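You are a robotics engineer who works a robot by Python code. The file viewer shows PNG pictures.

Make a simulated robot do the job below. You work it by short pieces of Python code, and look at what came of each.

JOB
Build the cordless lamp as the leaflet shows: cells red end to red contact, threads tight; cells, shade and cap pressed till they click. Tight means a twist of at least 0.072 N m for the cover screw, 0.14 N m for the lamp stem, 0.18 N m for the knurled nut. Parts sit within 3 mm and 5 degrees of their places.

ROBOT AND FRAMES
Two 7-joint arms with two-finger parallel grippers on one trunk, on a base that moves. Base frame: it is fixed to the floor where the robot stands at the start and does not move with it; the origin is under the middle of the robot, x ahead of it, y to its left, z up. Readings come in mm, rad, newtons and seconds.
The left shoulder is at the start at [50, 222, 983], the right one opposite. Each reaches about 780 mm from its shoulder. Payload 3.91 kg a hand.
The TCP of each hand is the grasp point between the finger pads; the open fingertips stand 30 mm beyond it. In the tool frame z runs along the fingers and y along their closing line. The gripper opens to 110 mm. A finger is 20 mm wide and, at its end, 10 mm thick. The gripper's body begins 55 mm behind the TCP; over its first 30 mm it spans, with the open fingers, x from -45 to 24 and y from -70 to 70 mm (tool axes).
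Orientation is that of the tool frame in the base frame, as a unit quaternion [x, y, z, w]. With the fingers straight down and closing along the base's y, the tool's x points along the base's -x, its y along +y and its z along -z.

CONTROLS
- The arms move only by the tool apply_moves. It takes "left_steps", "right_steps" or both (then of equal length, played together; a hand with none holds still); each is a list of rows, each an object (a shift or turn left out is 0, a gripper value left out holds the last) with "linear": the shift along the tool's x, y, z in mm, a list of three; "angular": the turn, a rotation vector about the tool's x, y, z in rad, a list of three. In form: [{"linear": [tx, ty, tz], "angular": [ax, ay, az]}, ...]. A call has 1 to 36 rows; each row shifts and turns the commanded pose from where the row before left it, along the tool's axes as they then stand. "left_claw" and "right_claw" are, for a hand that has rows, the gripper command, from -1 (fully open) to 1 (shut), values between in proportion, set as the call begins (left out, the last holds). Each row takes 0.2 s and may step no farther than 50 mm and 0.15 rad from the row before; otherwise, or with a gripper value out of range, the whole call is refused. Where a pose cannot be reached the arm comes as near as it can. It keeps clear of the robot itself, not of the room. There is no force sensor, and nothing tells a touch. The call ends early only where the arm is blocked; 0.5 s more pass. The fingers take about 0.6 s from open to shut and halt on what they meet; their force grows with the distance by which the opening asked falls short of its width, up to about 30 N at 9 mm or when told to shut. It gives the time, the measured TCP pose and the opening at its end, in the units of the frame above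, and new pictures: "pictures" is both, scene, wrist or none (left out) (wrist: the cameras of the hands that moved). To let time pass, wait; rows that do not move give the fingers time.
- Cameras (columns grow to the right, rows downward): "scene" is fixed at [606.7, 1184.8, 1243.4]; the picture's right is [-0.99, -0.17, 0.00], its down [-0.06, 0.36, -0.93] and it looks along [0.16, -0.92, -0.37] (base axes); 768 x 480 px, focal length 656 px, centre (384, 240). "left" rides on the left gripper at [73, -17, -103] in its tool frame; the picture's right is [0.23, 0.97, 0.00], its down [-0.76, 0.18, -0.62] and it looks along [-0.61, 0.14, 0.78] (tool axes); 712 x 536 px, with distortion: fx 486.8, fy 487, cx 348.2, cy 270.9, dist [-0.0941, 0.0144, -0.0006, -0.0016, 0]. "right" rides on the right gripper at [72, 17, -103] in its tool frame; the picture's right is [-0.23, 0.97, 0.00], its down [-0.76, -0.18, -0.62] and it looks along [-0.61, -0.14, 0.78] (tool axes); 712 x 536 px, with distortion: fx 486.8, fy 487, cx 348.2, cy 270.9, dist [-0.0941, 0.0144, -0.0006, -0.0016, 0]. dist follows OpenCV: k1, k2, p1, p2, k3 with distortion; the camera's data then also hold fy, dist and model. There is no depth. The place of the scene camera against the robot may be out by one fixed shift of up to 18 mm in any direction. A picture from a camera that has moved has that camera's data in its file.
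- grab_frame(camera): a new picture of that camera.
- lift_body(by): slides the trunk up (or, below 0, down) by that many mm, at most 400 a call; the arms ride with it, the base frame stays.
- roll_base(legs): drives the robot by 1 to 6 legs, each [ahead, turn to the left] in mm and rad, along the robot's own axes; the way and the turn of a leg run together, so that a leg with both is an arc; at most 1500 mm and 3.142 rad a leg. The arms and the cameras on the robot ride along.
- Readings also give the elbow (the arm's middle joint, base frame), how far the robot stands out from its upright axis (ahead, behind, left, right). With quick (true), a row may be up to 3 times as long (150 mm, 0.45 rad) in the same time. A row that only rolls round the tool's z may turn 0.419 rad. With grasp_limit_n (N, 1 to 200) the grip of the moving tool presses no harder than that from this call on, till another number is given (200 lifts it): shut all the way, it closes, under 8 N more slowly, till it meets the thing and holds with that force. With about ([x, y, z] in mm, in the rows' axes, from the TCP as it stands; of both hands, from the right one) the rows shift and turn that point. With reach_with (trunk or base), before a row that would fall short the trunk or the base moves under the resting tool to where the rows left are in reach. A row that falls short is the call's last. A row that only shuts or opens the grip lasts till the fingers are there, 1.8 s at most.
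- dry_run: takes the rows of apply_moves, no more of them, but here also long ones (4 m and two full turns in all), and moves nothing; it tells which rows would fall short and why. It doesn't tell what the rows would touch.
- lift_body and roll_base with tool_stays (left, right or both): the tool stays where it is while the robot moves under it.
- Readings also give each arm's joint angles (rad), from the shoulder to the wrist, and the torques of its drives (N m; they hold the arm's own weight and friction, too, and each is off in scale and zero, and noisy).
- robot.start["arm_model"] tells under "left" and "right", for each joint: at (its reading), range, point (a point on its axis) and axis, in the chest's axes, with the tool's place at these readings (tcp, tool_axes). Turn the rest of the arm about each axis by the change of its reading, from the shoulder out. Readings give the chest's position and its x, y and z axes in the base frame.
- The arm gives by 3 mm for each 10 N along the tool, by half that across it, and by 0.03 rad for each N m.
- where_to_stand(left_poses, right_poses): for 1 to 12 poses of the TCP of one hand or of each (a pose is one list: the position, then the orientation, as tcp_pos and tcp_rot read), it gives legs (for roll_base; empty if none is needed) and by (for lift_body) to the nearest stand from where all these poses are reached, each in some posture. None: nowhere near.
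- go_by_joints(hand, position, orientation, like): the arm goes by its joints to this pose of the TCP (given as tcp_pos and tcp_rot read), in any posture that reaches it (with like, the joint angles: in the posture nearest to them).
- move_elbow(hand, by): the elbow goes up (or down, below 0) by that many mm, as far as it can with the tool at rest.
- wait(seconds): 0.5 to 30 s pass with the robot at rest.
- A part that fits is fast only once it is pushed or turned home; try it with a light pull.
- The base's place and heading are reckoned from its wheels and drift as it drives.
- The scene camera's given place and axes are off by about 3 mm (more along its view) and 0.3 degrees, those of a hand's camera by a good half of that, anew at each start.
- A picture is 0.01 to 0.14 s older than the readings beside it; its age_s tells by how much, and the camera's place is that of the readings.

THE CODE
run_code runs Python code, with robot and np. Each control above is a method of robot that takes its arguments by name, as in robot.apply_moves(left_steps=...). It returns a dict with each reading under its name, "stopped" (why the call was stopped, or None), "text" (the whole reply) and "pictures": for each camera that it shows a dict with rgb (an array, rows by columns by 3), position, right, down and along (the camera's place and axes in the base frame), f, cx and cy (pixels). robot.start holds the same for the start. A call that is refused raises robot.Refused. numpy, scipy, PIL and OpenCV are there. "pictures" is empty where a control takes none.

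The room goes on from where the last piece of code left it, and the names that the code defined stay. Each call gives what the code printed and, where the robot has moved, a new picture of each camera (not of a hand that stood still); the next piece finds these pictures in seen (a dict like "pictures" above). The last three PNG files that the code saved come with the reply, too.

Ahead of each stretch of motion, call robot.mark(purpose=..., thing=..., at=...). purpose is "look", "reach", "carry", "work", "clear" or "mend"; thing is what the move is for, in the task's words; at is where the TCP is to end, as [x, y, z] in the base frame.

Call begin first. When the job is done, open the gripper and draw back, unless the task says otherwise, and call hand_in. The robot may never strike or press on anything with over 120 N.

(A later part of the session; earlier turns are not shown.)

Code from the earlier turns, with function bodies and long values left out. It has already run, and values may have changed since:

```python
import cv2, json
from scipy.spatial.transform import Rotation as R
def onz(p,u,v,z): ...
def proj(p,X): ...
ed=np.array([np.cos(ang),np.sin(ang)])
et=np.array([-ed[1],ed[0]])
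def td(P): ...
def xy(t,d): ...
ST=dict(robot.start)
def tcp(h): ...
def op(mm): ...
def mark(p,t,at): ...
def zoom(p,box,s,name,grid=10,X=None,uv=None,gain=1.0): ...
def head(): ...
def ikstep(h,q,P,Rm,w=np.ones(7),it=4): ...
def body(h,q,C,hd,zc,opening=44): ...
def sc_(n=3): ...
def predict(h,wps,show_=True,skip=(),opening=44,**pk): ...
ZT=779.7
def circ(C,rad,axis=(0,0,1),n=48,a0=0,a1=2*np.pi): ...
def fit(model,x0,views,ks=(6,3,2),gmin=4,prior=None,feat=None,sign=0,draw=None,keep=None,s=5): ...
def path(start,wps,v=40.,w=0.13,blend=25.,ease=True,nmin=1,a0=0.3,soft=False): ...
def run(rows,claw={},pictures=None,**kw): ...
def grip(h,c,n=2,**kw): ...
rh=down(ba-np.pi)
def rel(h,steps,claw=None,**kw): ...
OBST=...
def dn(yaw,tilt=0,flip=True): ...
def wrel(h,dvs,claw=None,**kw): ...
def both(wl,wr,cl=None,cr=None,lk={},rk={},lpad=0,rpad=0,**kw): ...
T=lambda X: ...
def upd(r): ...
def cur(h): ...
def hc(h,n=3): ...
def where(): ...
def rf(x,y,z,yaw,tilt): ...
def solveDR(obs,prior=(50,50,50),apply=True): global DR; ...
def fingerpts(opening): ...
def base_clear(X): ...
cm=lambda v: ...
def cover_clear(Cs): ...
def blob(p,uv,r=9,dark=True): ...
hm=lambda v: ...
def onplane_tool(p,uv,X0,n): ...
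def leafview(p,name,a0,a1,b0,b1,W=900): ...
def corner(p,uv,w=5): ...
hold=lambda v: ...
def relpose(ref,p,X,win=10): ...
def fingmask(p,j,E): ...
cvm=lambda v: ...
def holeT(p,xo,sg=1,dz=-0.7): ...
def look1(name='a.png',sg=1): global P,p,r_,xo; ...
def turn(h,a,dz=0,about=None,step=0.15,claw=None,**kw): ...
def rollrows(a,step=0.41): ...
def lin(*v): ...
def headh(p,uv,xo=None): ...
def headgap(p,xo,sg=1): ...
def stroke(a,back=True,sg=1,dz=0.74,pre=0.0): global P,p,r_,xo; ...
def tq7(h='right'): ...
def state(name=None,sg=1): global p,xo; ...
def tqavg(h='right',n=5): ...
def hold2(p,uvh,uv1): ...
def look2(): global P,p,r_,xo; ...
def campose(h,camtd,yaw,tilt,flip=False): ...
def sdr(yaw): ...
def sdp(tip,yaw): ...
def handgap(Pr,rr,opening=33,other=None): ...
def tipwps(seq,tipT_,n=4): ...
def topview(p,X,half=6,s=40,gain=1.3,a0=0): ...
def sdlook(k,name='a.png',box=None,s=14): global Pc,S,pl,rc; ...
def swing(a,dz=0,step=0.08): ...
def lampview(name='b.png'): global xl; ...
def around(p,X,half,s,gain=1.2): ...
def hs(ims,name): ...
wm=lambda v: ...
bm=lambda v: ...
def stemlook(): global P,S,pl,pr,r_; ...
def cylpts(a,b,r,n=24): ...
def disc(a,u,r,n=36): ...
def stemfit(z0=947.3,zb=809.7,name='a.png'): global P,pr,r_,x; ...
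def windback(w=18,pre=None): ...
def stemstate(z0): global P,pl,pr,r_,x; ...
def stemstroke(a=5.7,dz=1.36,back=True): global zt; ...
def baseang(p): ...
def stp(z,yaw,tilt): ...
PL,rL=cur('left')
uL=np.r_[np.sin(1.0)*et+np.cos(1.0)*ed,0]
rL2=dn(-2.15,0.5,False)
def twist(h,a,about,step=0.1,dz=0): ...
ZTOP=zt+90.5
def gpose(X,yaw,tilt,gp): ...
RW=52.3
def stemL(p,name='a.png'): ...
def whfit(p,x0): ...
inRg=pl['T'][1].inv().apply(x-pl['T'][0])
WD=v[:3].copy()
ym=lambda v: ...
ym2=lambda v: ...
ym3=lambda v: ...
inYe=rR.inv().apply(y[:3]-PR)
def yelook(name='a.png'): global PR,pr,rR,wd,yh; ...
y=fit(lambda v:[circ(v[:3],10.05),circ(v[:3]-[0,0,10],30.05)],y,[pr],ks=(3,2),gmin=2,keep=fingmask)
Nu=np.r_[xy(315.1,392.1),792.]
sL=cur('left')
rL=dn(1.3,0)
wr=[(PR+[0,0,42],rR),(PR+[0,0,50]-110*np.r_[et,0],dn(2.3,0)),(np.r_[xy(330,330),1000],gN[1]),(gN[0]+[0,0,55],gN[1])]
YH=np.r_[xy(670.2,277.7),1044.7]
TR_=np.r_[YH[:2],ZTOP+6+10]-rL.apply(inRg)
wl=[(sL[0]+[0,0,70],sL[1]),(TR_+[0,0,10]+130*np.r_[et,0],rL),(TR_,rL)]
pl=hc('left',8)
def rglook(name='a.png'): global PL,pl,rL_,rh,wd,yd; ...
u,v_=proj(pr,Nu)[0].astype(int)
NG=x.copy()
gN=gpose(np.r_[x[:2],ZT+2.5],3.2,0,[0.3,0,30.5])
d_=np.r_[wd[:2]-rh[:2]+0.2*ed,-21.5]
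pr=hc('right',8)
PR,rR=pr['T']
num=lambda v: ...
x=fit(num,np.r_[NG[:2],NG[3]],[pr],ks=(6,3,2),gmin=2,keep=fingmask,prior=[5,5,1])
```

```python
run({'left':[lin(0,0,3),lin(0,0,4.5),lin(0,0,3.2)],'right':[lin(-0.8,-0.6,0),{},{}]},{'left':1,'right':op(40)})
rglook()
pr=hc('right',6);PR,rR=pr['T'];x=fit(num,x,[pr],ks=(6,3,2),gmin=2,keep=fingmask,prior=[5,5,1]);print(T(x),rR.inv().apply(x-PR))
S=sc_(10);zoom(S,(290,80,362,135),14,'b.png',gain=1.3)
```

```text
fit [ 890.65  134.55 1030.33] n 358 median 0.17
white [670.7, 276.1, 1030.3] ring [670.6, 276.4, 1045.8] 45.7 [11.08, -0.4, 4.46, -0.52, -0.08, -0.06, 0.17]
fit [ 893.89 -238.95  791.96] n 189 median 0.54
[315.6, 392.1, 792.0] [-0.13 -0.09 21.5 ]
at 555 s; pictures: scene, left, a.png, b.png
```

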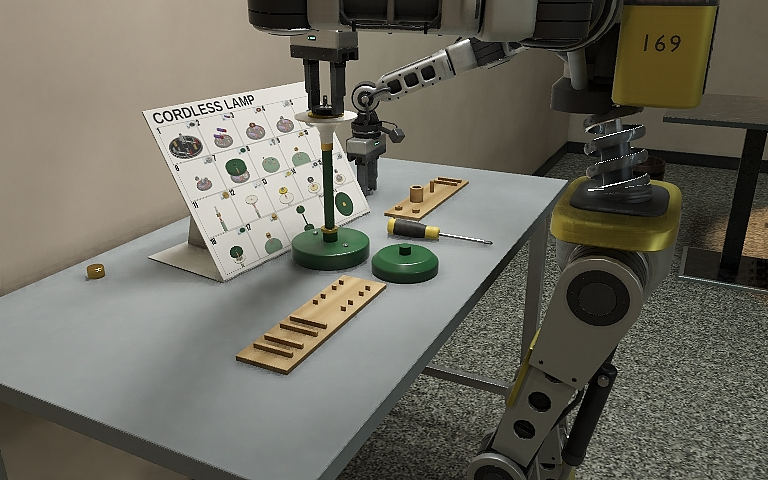

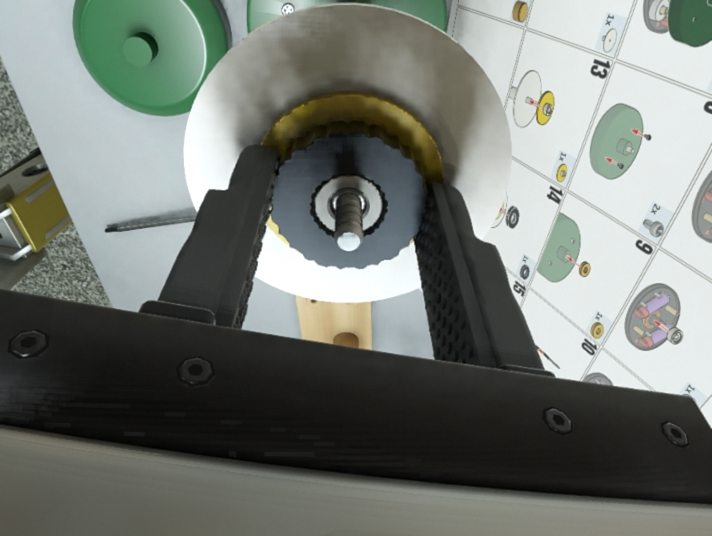

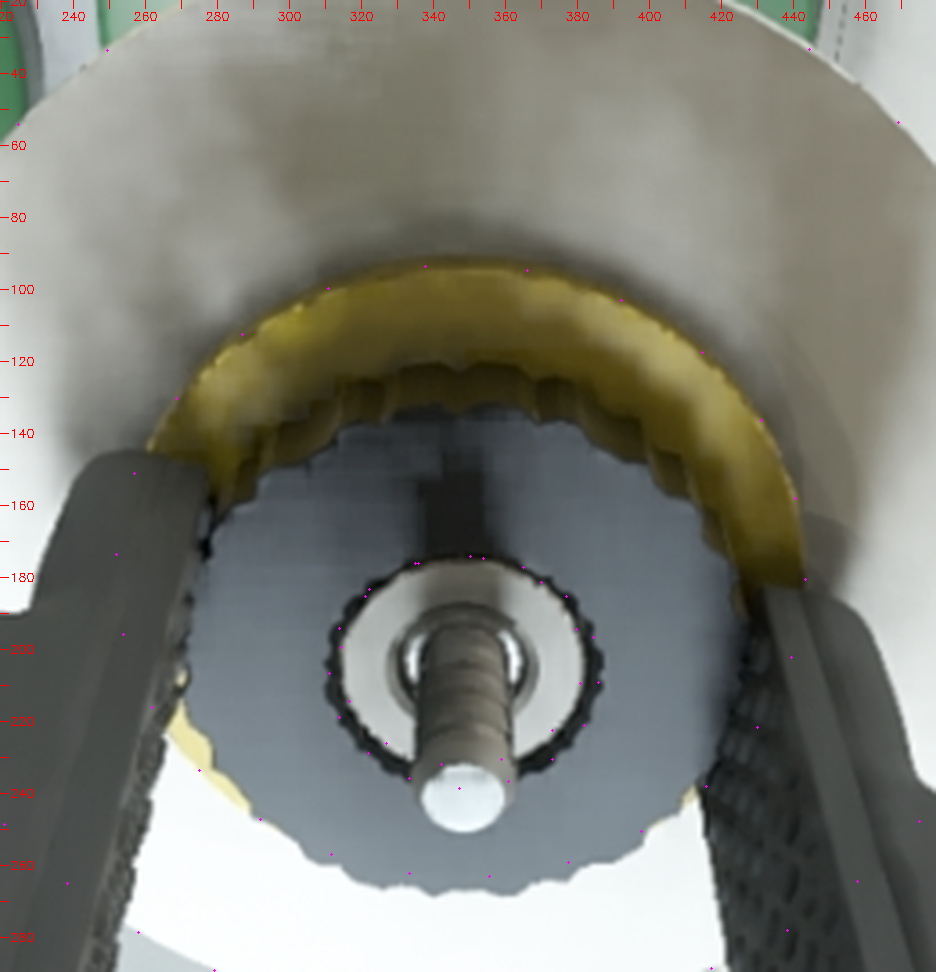

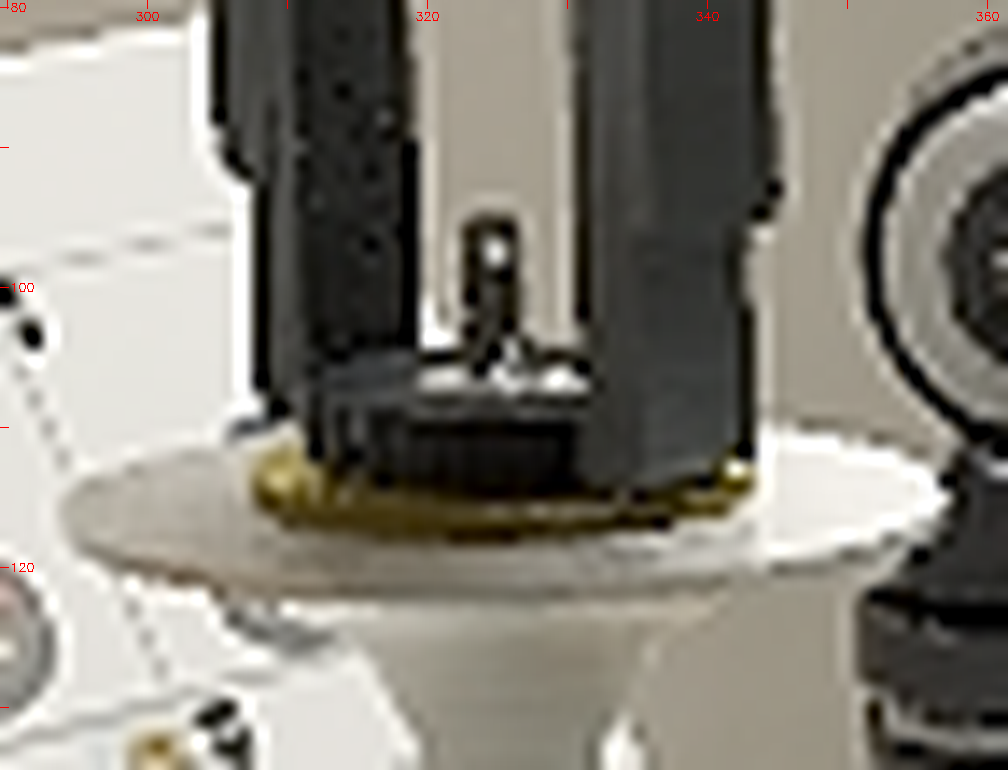

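```python
mark('clear','black ring',PL+[0,0,45])
run({'left':[{}]*2,'right':[{}]*2},{'left':op(64),'right':1});print(ST['left_opening'],ST['right_opening'])
pr=hc('right',6);PR,rR=pr['T'];x=fit(num,x,[pr],ks=(4,3,2),gmin=2,keep=fingmask,prior=[5,5,0.4]);inNu=rR.inv().apply(x-PR);print(T(x),inNu)
zoom(pr,(285,135,415,260),7,'a.png',gain=1.2,X=np.vstack([circ(x,NG[2],n=24),circ(x,NG[4],n=12)]))
rglook('b.png');rt=fit(lambda v:[circ(v[:3],3.1)],onz(pl,348,241,ZTOP),[pl],ks=(4,2),prior=[5,5,0.3]);print('rod top',T(rt))
OBST['stem']=(670.3,277,6,1061);OBST['disc']=(670.3,277,53,1032)
def clr_lamp(h,q,opening):
    X,rad=body(h,q,np.array(ST['chest position'])[:2],head(),ST['chest position'][2],opening);r=np.linalg.norm(X[:,:2]-xy(670.3,277),axis=1)
    parts=[(9,810,985),(22,985,1020),(53,1020,1032),(24,1032,1046),(5,1046,1061)]
    return min((np.hypot(np.maximum(r-a,0),np.maximum(np.maximum(z0-X[:,2],X[:,2]-z1),0))-rad).min() for a,z0,z1 in parts)
def lampgap(h,wps,opening,**pk):
    q=np.array(ST[h+'_joint angles']);C=np.array(ST['chest position']);Rz=R.from_euler('z',head());o=[]
    for P,r_ in path(cur(h),wps,**pk):
        for i in range(2): q,e1,e2=ikstep(h,q,Rz.inv().apply(P-C),(Rz.inv()*r_).as_matrix())
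        o.append(round(clr_lamp(h,q,opening)))
    return o
PL,rL_=cur('left');GL=np.r_[xy(670.3,277),809.7]+uL*44-rL2.apply([10,0,30.5])
wl=[(PL+[0,0,42],rL_),(PL+[0,0,42]+110*np.r_[et,0],dn(1.2,-0.15)),(np.r_[xy(830,320),970],rL2),(GL+[0,0,40]+25*uL,rL2),(GL+[0,0,7],rL2)]
predict('left',wl,opening=60,skip=('disc','cover','ring'),blend=20);print(lampgap('left',wl,60,blend=20))
rT=dn(4.2,0);TN=np.r_[xy(670.3,277),ZTOP+7+12]-rT.apply(inNu)
wr=[(PR+[0,0,70],rR),(np.r_[xy(400,310),1030],dn(3.5,0)),(TN+[0,0,10]-130*np.r_[et,0],dn(3.9,0)),(TN,rT)]
predict('right',wr,opening=25,skip=('nut',))
```

```text
63.5 24.4
fit [ 893.74 -240.08  791.95] n 119 median 0.39
[314.5, 392.3, 791.9] [-0.21 -0.05 22.07]
fit [ 890.56  133.09 1030.82] n 356 median 0.15
white [669.3, 276.5, 1030.8] ring [669.3, 276.6, 1045.3] 63.5 [11.3, 0.09, 4.84, -0.49, -0.14, -0.03, 0.16]
fit [ 889.96  130.9  1060.5 ] n 36 median 0.14
rod top [667.0, 276.6, 1060.5]
q end [ 1.1   0.51 -1.45  1.2   1.74 -1.3  -1.61] min [ 1.1   0.45 -1.45  1.2   1.63 -1.74 -1.69] max [ 1.66  0.84 -1.35  1.76  1.86 -1.3  -0.61] err 0.0 swivel 1.71 {'leaf': 32, 'wall': 255, 'shade': 73, 'nut': 347, 'cap': 231, 'handle': 168, 'stem': 36, 'socket': 326, 'peg': 409, 'fin': 89}
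[17, 33, 36, 48, 52, 48, 61, 83, 85, 63, 52, 46, 45, 41, 38]
q end [ 1.66 -0.   -1.43  1.32 -1.51  1.73 -2.83] min [ 1.18 -0.   -1.56  1.04 -1.74  1.22 -2.83] max [ 1.66  0.81 -1.4   1.76 -1.47  1.76 -2.53] err 0.0 swivel 1.62 {'leaf': 38, 'wall': 231, 'shade': 252, 'cover': 251, 'cap': 456, 'ring': 398, 'handle': 204, 'stem': 16, 'socket': 106, 'peg': 116, 'disc': 39, 'fin': 224}
at 556 s; pictures: scene, right, left, a.png, b.png
```

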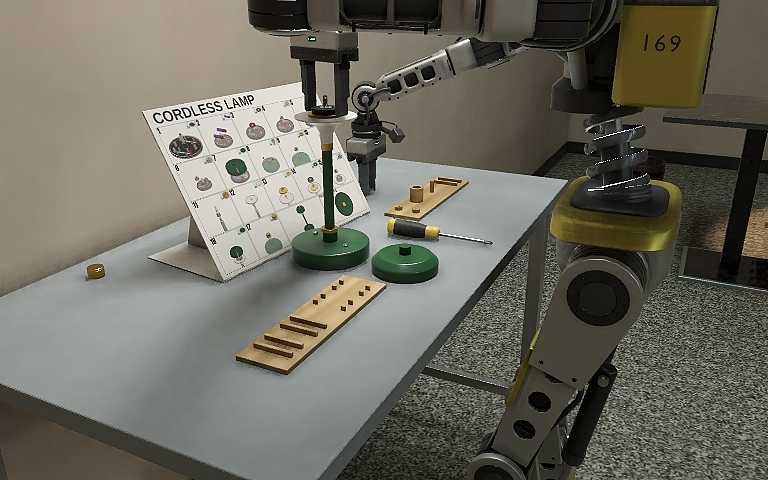

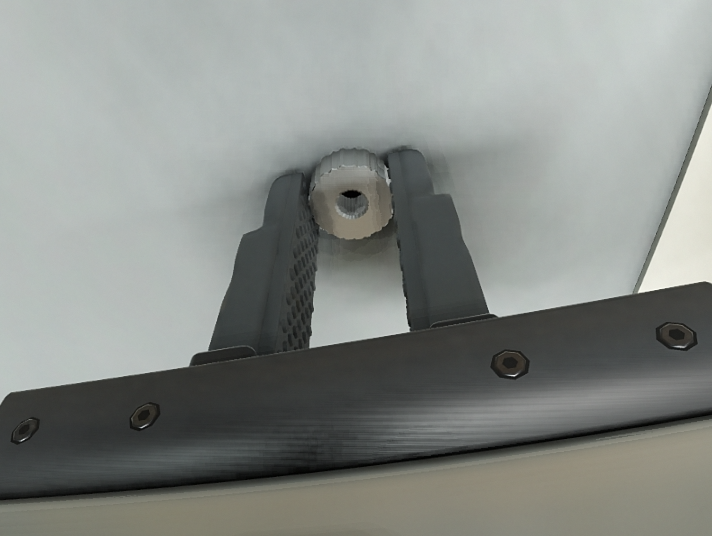

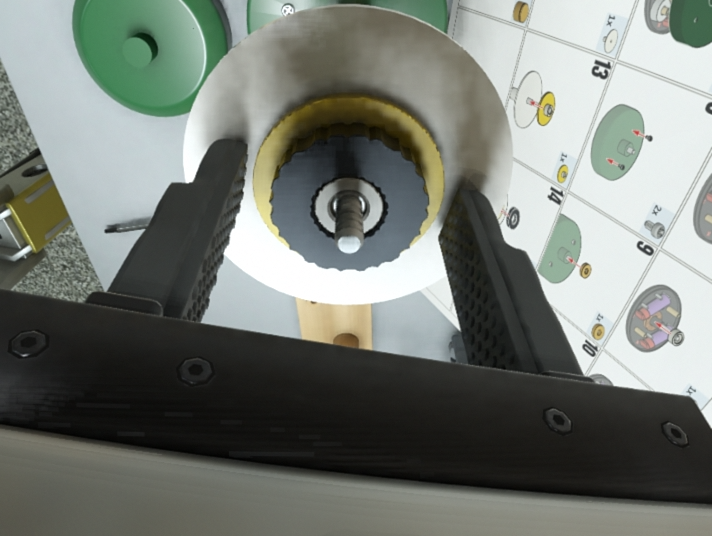

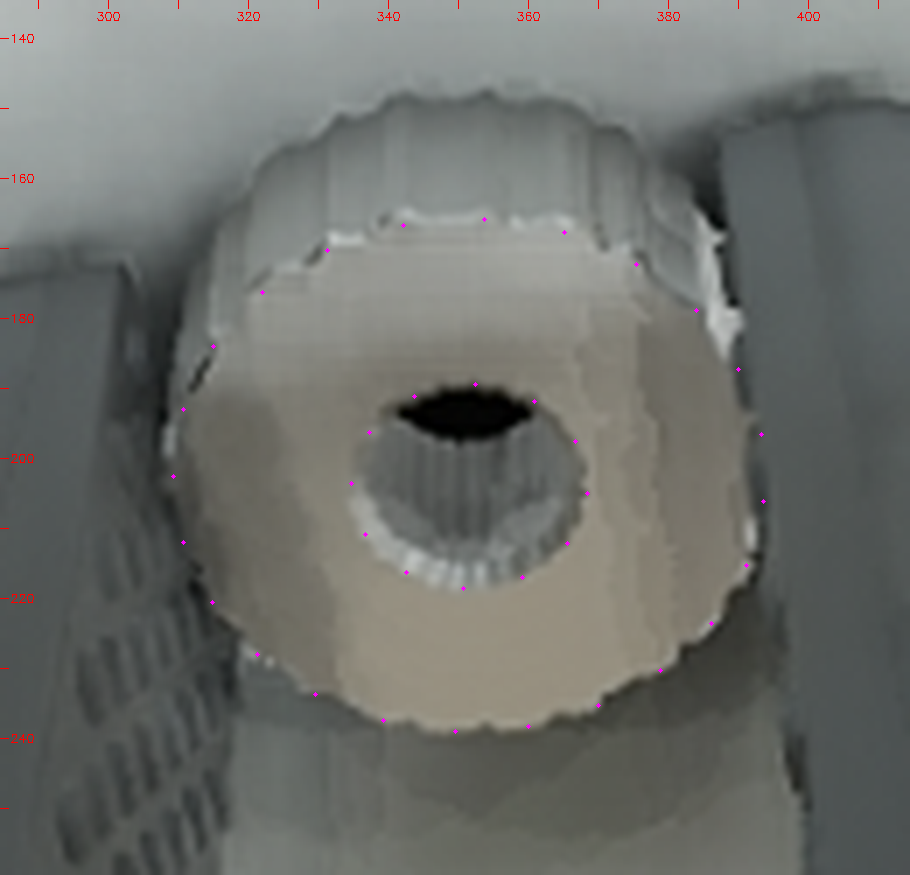

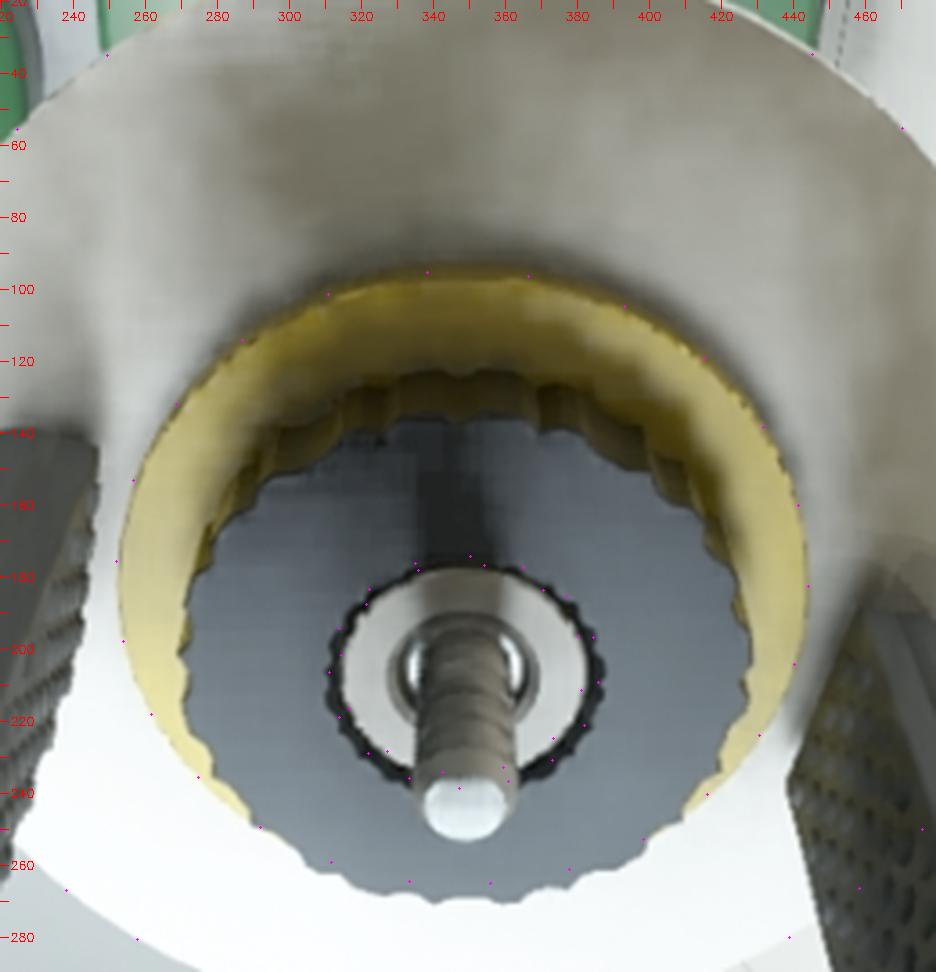

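```python
import inspect
TN2=TN+[0,0,3];wr2=wr[:-2]+[(wr[-2][0]+[0,0,3],wr[-2][1]),(TN2,wr[-1][1])]
mark('carry','knurled nut',TN2)
both(wl,wr2,None,1,lk=dict(blend=20),rk=dict(blend=25,soft=True))
print(ST['left_opening'],ST['right_opening'],ST['right_joint angles'],T(tcp('right')[0]),T(tcp('left')[0]))
pr=hc('right',8);PR,rR=pr['T'];nh=PR+rR.apply(inNu)
zoom(pr,(200,0,500,280),3.4,'a.png',gain=1.2,X=np.vstack([circ(WD,RW,n=36),circ(nh,12.65,n=16),circ(nh-[0,0,12],12.65,n=16)]))
print(T(nh),T(WD))
```

```text
rows 15 20
63.5 24.4 [1.672, 0.0, -1.433, 1.321, -1.504, 1.73, -2.838] [669.2, 277.2, 1104.2] [714.3, 304.0, 849.6]
[669.2, 277.3, 1082.5] [670.7, 277.6, 1030.7]
at 560 s; pictures: scene, right, left, a.png
```

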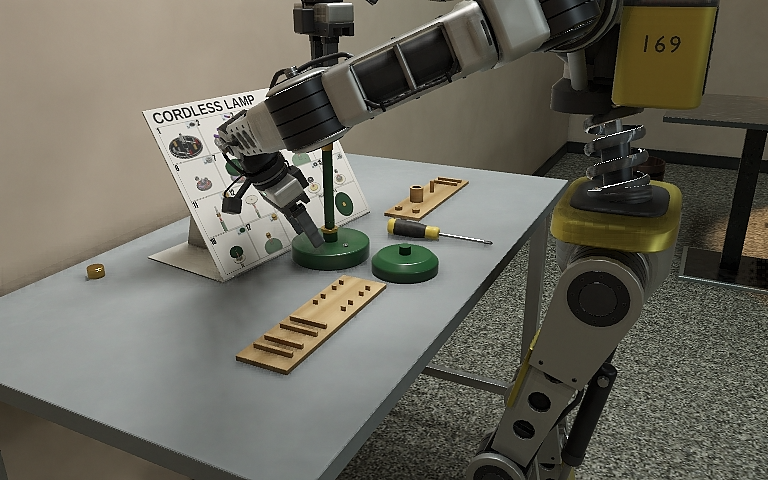

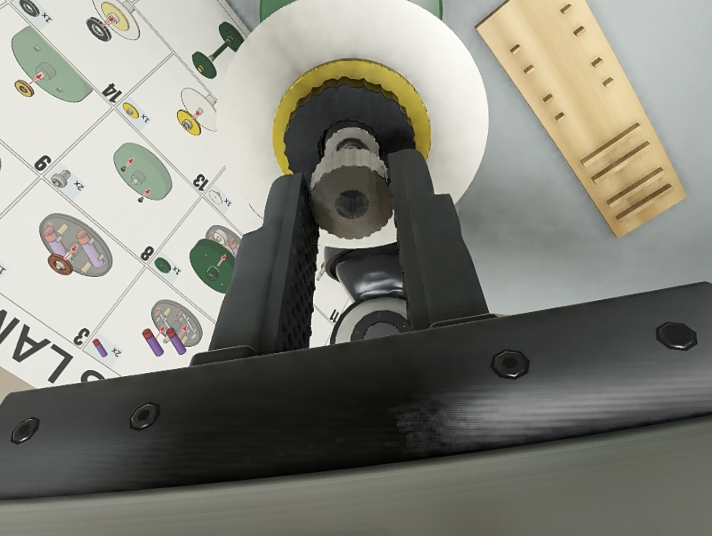

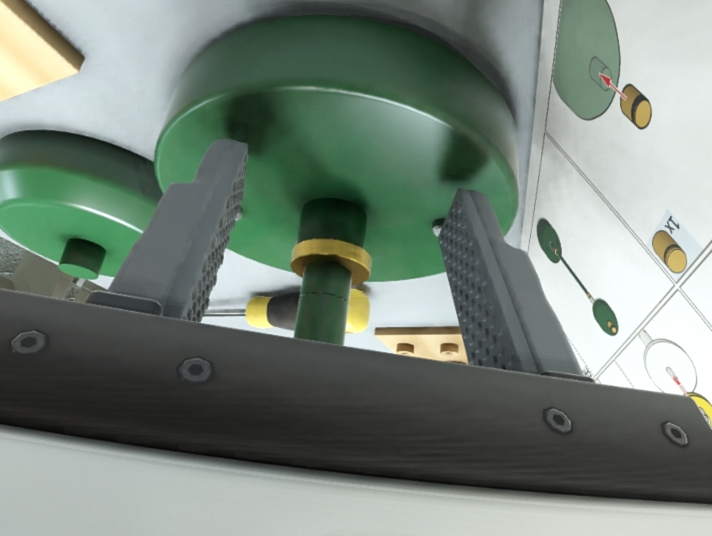

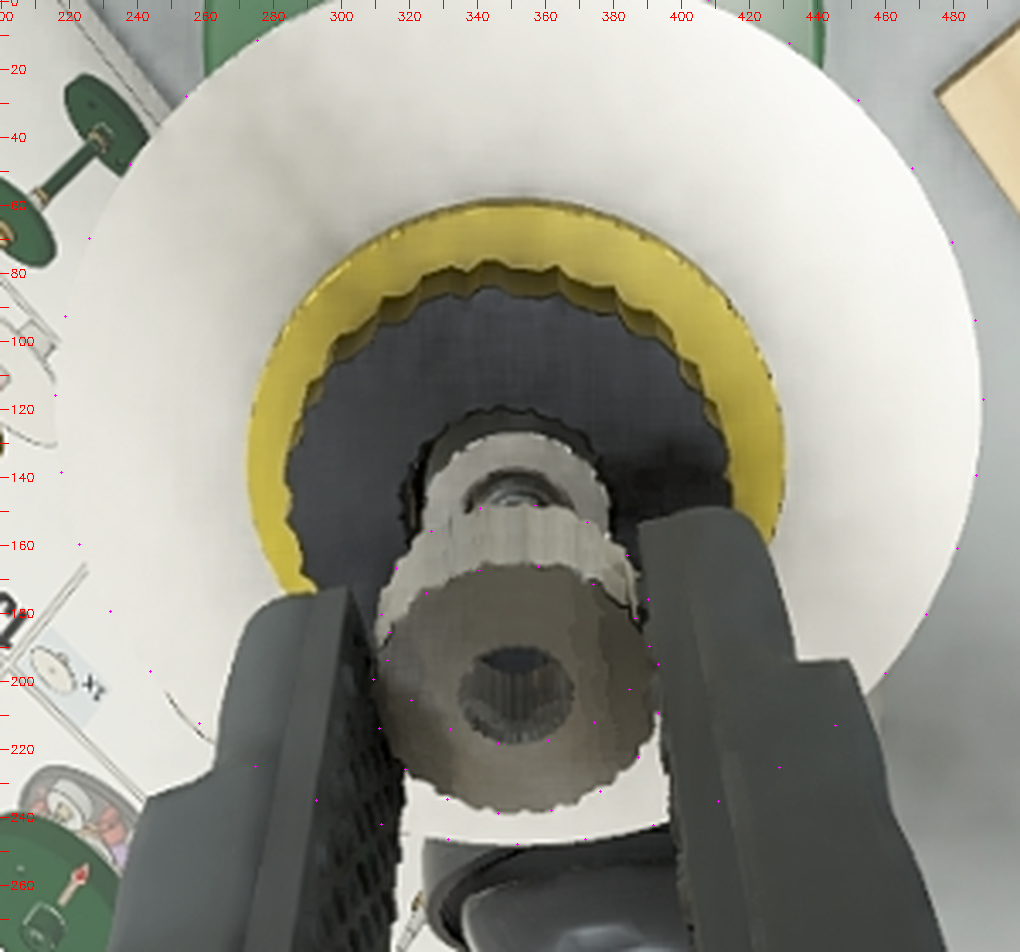

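```python
def nulook(name='a.png',n=8):
    global pr,PR,rR,wd,nh
    pr=hc('right',n);PR,rR=pr['T'];nh=PR+rR.apply(inNu)
    wd=fit(lambda v:[circ(v[:3],RW)],WD,[pr],ks=(8,4,2),gmin=2,keep=lambda p,j,E:fingmask(p,j,E)&(E[:,1]>4))
    print('white',T(wd),'nut',T(nh),ST['right_opening'],ST['right_joint torques'])
    return zoom(pr,(270,90,440,260),5.5,name,gain=1.2,X=np.vstack([circ(wd+[0,0,3.7],30.05,n=24),circ(wd+[0,0,13.7],10.05,n=16),circ(wd+[0,0,31],4,n=12),circ(nh,12.65,n=16),circ(nh-[0,0,12],12.65,n=16)]))
nulook()
yd_=fit(lambda v:[circ(np.r_[v[:2],wd[2]+3.7],30.05)],wd[:2],[pr],ks=(4,2),gmin=3,keep=lambda p,j,E:fingmask(p,j,E)&(E[:,1]<160))
print('yellow',td(yd_))
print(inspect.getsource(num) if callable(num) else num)
```

```text
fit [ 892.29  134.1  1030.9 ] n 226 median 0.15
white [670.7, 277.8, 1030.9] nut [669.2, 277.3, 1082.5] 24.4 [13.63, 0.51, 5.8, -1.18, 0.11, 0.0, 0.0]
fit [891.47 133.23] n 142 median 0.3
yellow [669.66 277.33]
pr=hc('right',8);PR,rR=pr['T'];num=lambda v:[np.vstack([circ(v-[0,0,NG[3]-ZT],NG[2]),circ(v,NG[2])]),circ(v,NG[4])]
at 560 s; pictures: a.png
```

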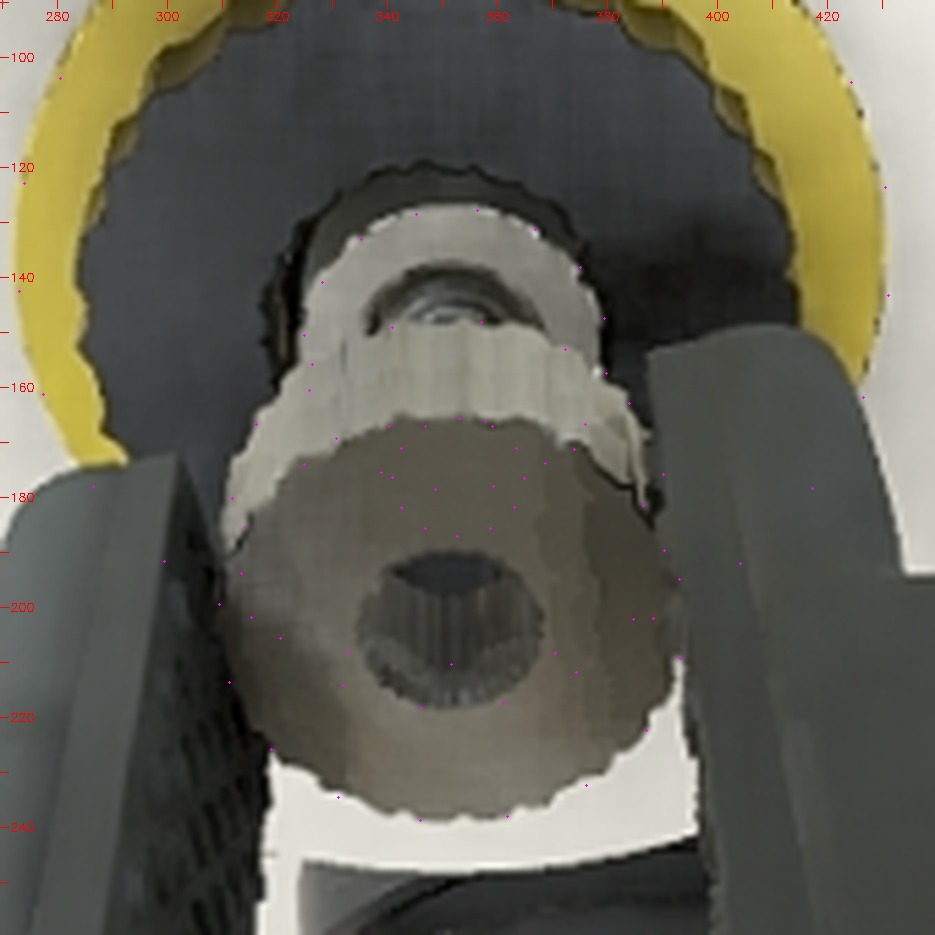

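```python
tg=np.r_[xy(670.3,277.6),1077.0];d=tg-nh
mark('carry','knurled nut',PR+d)
rr_=cur('right')[1]
run({'right':[lin(*rr_.inv().apply([d[0],d[1],d[2]*0.4])),lin(*rr_.inv().apply([0,0,d[2]*0.6]))],'left':[{},{}]},{'right':1,'left':op(48)})
nulook();print(ST['left_opening'])
```

```text
fit [ 892.23  133.41 1030.72] n 231 median 0.17
white [670.1, 278.0, 1030.7] nut [669.6, 277.3, 1077.4] 24.4 [12.89, 1.34, 5.3, -0.95, 0.06, -0.03, 0.01]
47.4
at 561 s; pictures: scene, right, left, a.png
```

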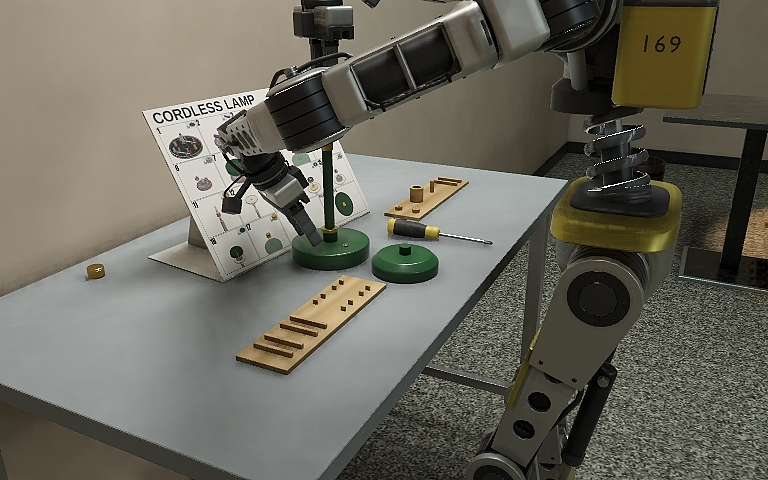

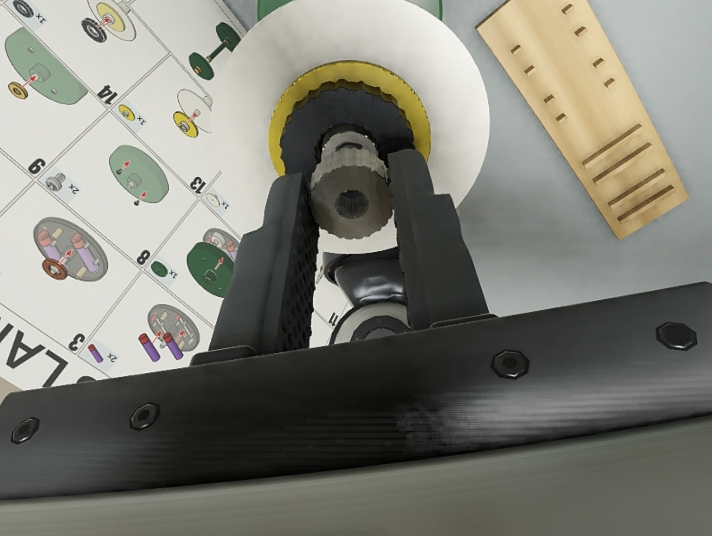

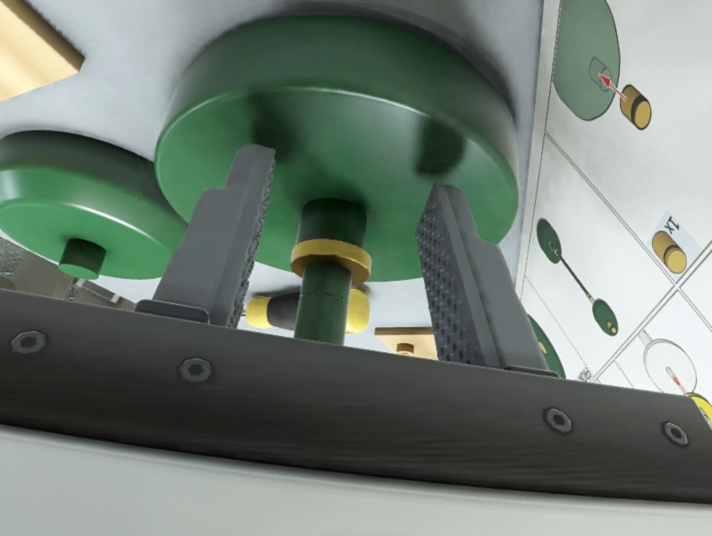

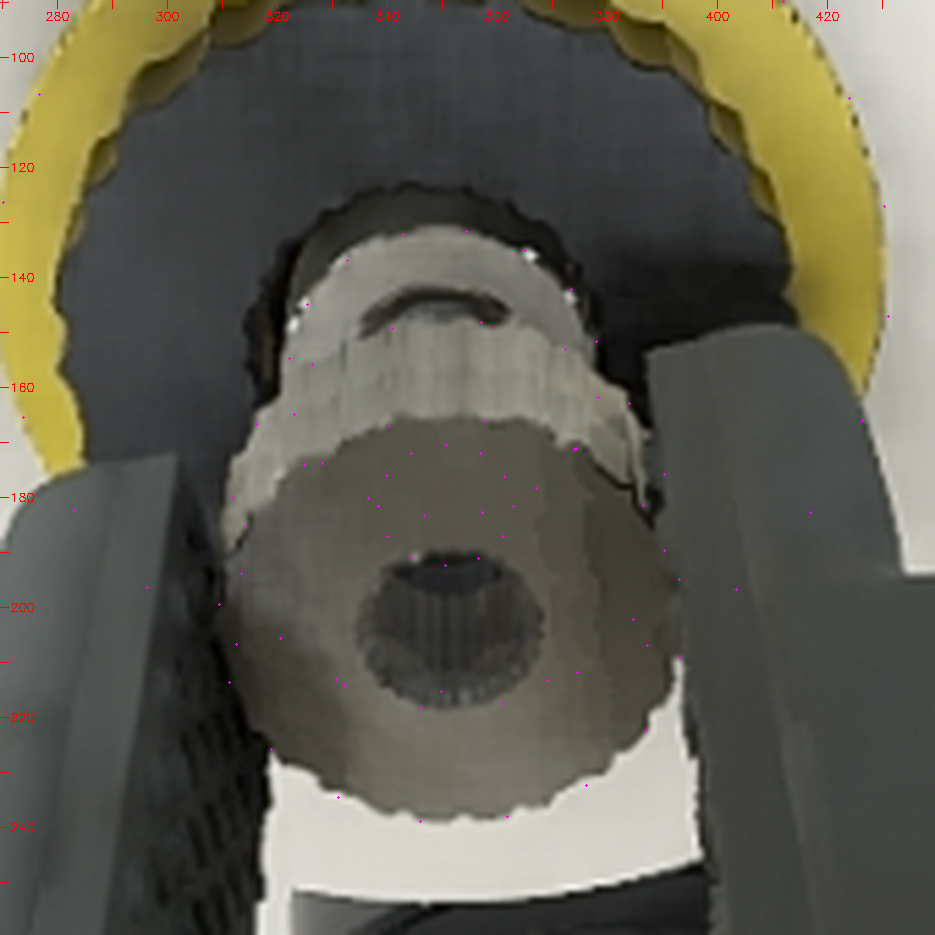

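```python
z0=nh[2];d=np.r_[0.2*et+0.5*ed,-5.0]
mark('carry','knurled nut',PR+d)
wrel('right',[[d[0],d[1],-2.5],[0,0,-2.5]],1)
nulook();print('moved',z0-nh[2])
```

```text
fit [ 892.01  133.43 1030.92] n 245 median 0.17
white [670.0, 277.8, 1030.9] nut [670.0, 277.1, 1073.3] 24.4 [12.84, 1.06, 5.36, -0.64, 0.25, 0.08, 0.01]
moved 4.0839969338574065
at 561 s; pictures: scene, right, a.png
```

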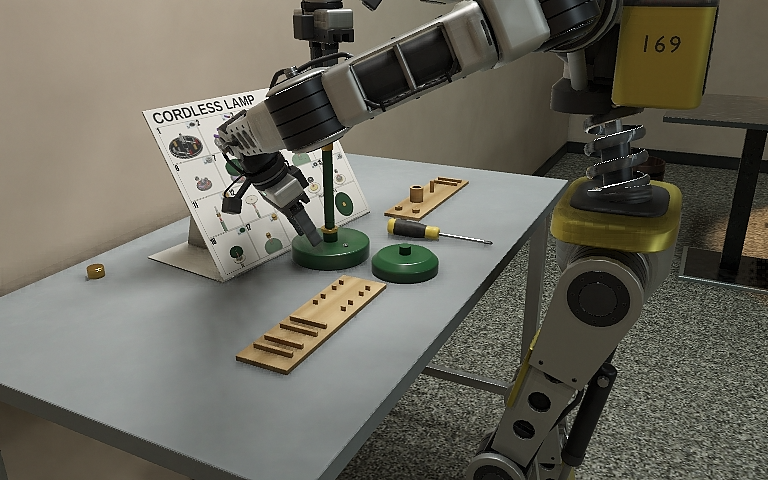

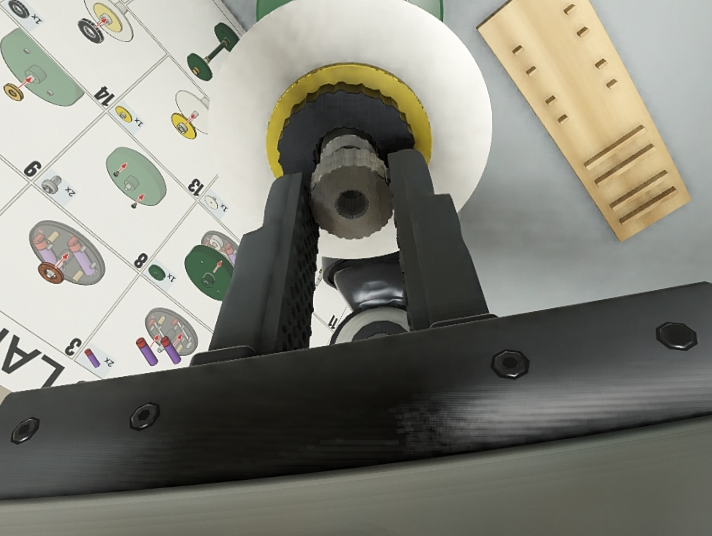

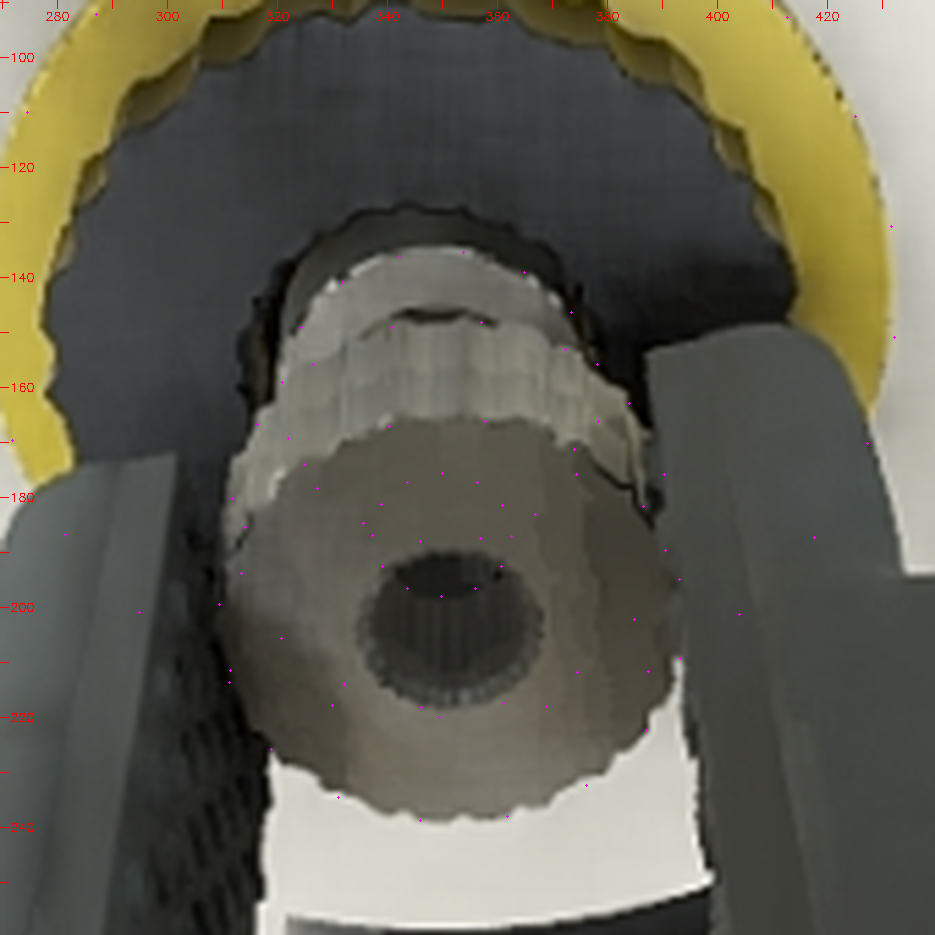

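```python
z0=nh[2];d=np.r_[-0.2*et+0.5*ed,-4.0]
mark('carry','knurled nut',PR+d)
wrel('right',[[d[0],d[1],-2],[0,0,-2]],1)
nulook();print('moved',z0-nh[2])
```

```text
fit [ 891.89  132.75 1030.62] n 269 median 0.18
white [669.3, 277.9, 1030.6] nut [669.2, 277.3, 1069.6] 24.4 [13.22, 0.85, 4.98, -0.71, 0.1, 0.02, -0.02]
moved 3.7643193122905814
at 562 s; pictures: scene, right, a.png
```

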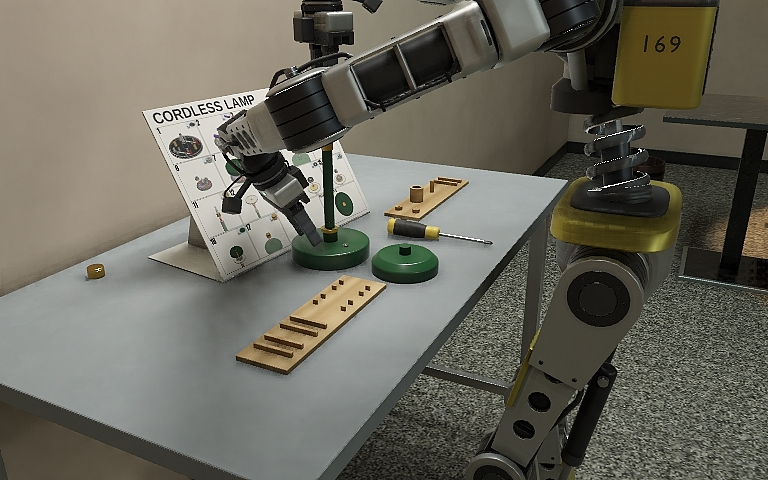

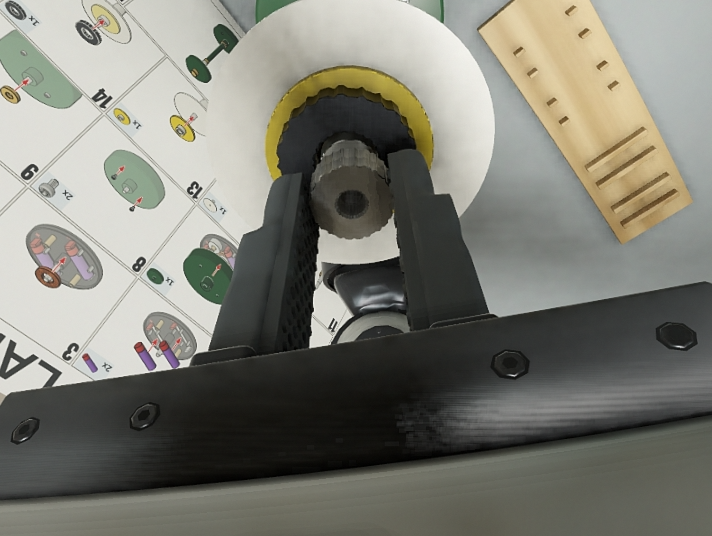

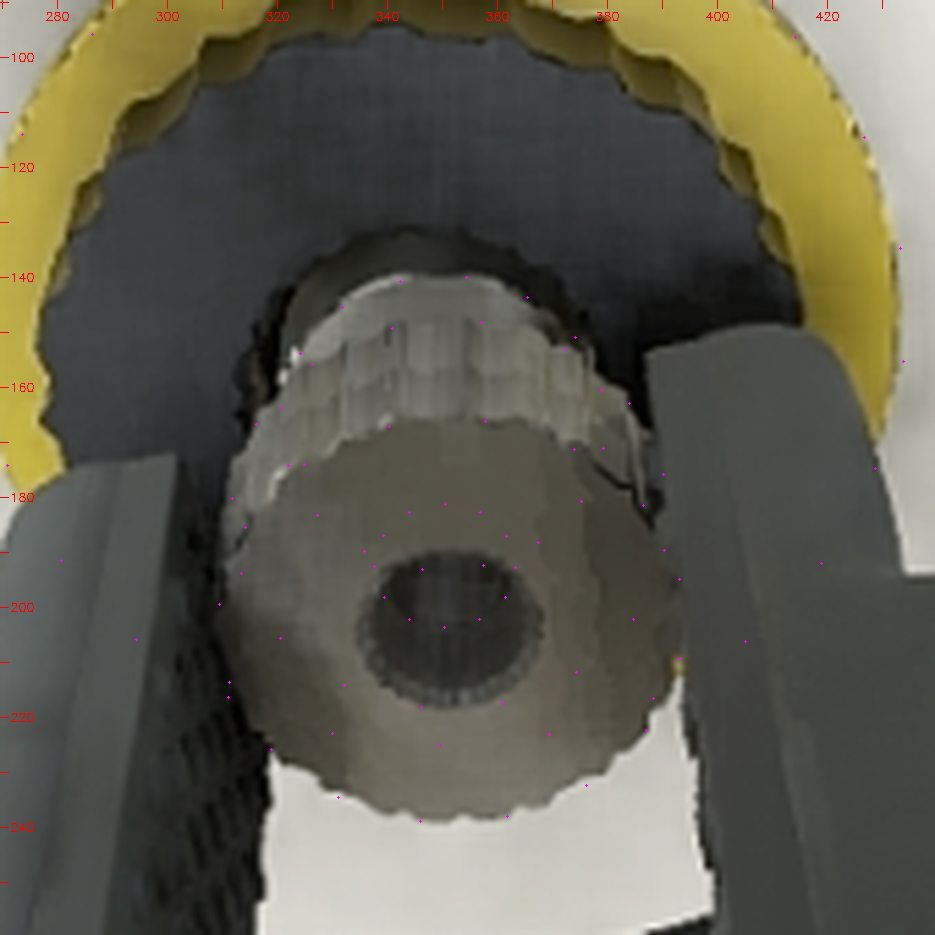

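```python
for i in range(3):
    z0=nh[2];mark('carry','knurled nut',PR+[0,0,-4])
    rel('right',[[0,0,2],[0,0,2]],1)
    nulook();print('moved',z0-nh[2])
    if z0-nh[2]<3.2 or ST['right_joint torques'][0]<11.5: break
```

```text
fit [ 892.3   133.41 1030.48] n 278 median 0.17
white [670.1, 278.1, 1030.5] nut [670.0, 277.5, 1065.1] 24.4 [13.03, 0.9, 5.22, -0.88, 0.1, 0.04, 0.01]
moved 4.488832834820641
fit [ 891.87  134.02 1030.8 ] n 288 median 0.2
white [670.5, 277.5, 1030.8] nut [670.6, 277.7, 1062.0] 24.4 [12.13, 0.95, 4.74, -0.8, -0.02, -0.06, 0.0]
moved 3.0983179812585604
at 564 s; pictures: scene, right, a.png
```

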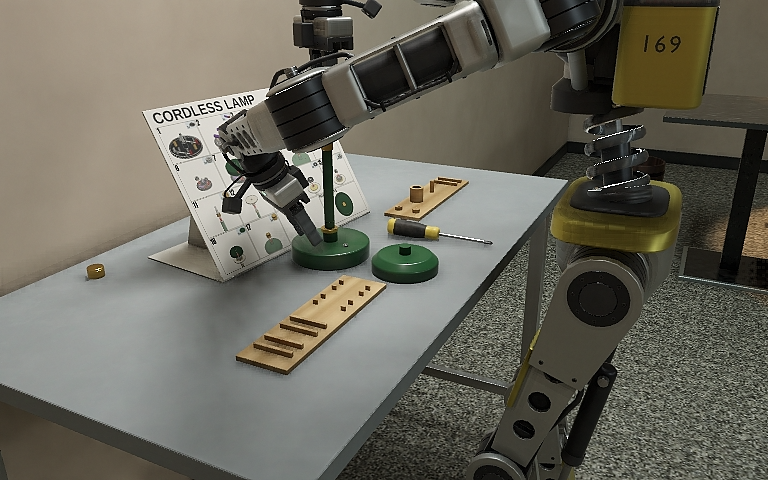

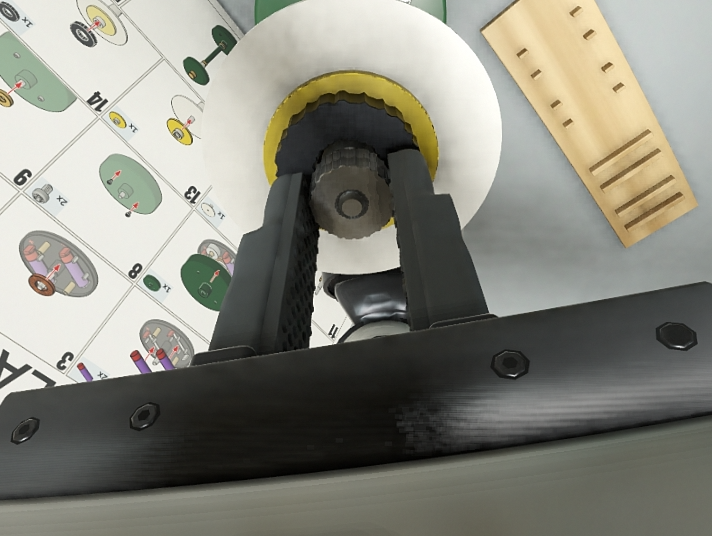

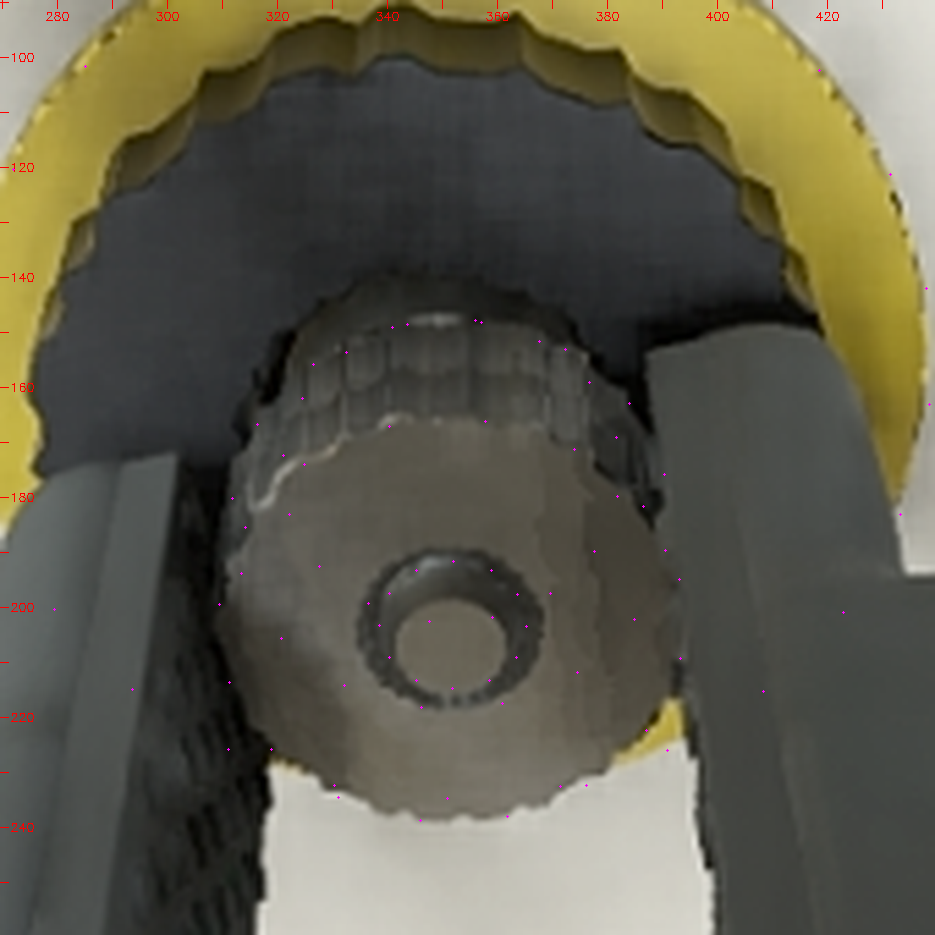

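```python
z0=nh[2];mark('work','knurled nut',PR+[0,0,-2])
rel('right',[[0,0,2]],1)
nulook();print('moved',z0-nh[2], 'white rel',nh[2]-wd[2])
```

```text
fit [ 891.8   134.   1030.74] n 291 median 0.17
white [670.5, 277.4, 1030.7] nut [670.6, 277.7, 1061.9] 24.4 [10.35, 0.43, 3.12, -0.91, 0.04, -0.17, -0.01]
moved 0.05795902173736067 white rel 31.20240725207168
at 564 s; pictures: scene, a.png
```

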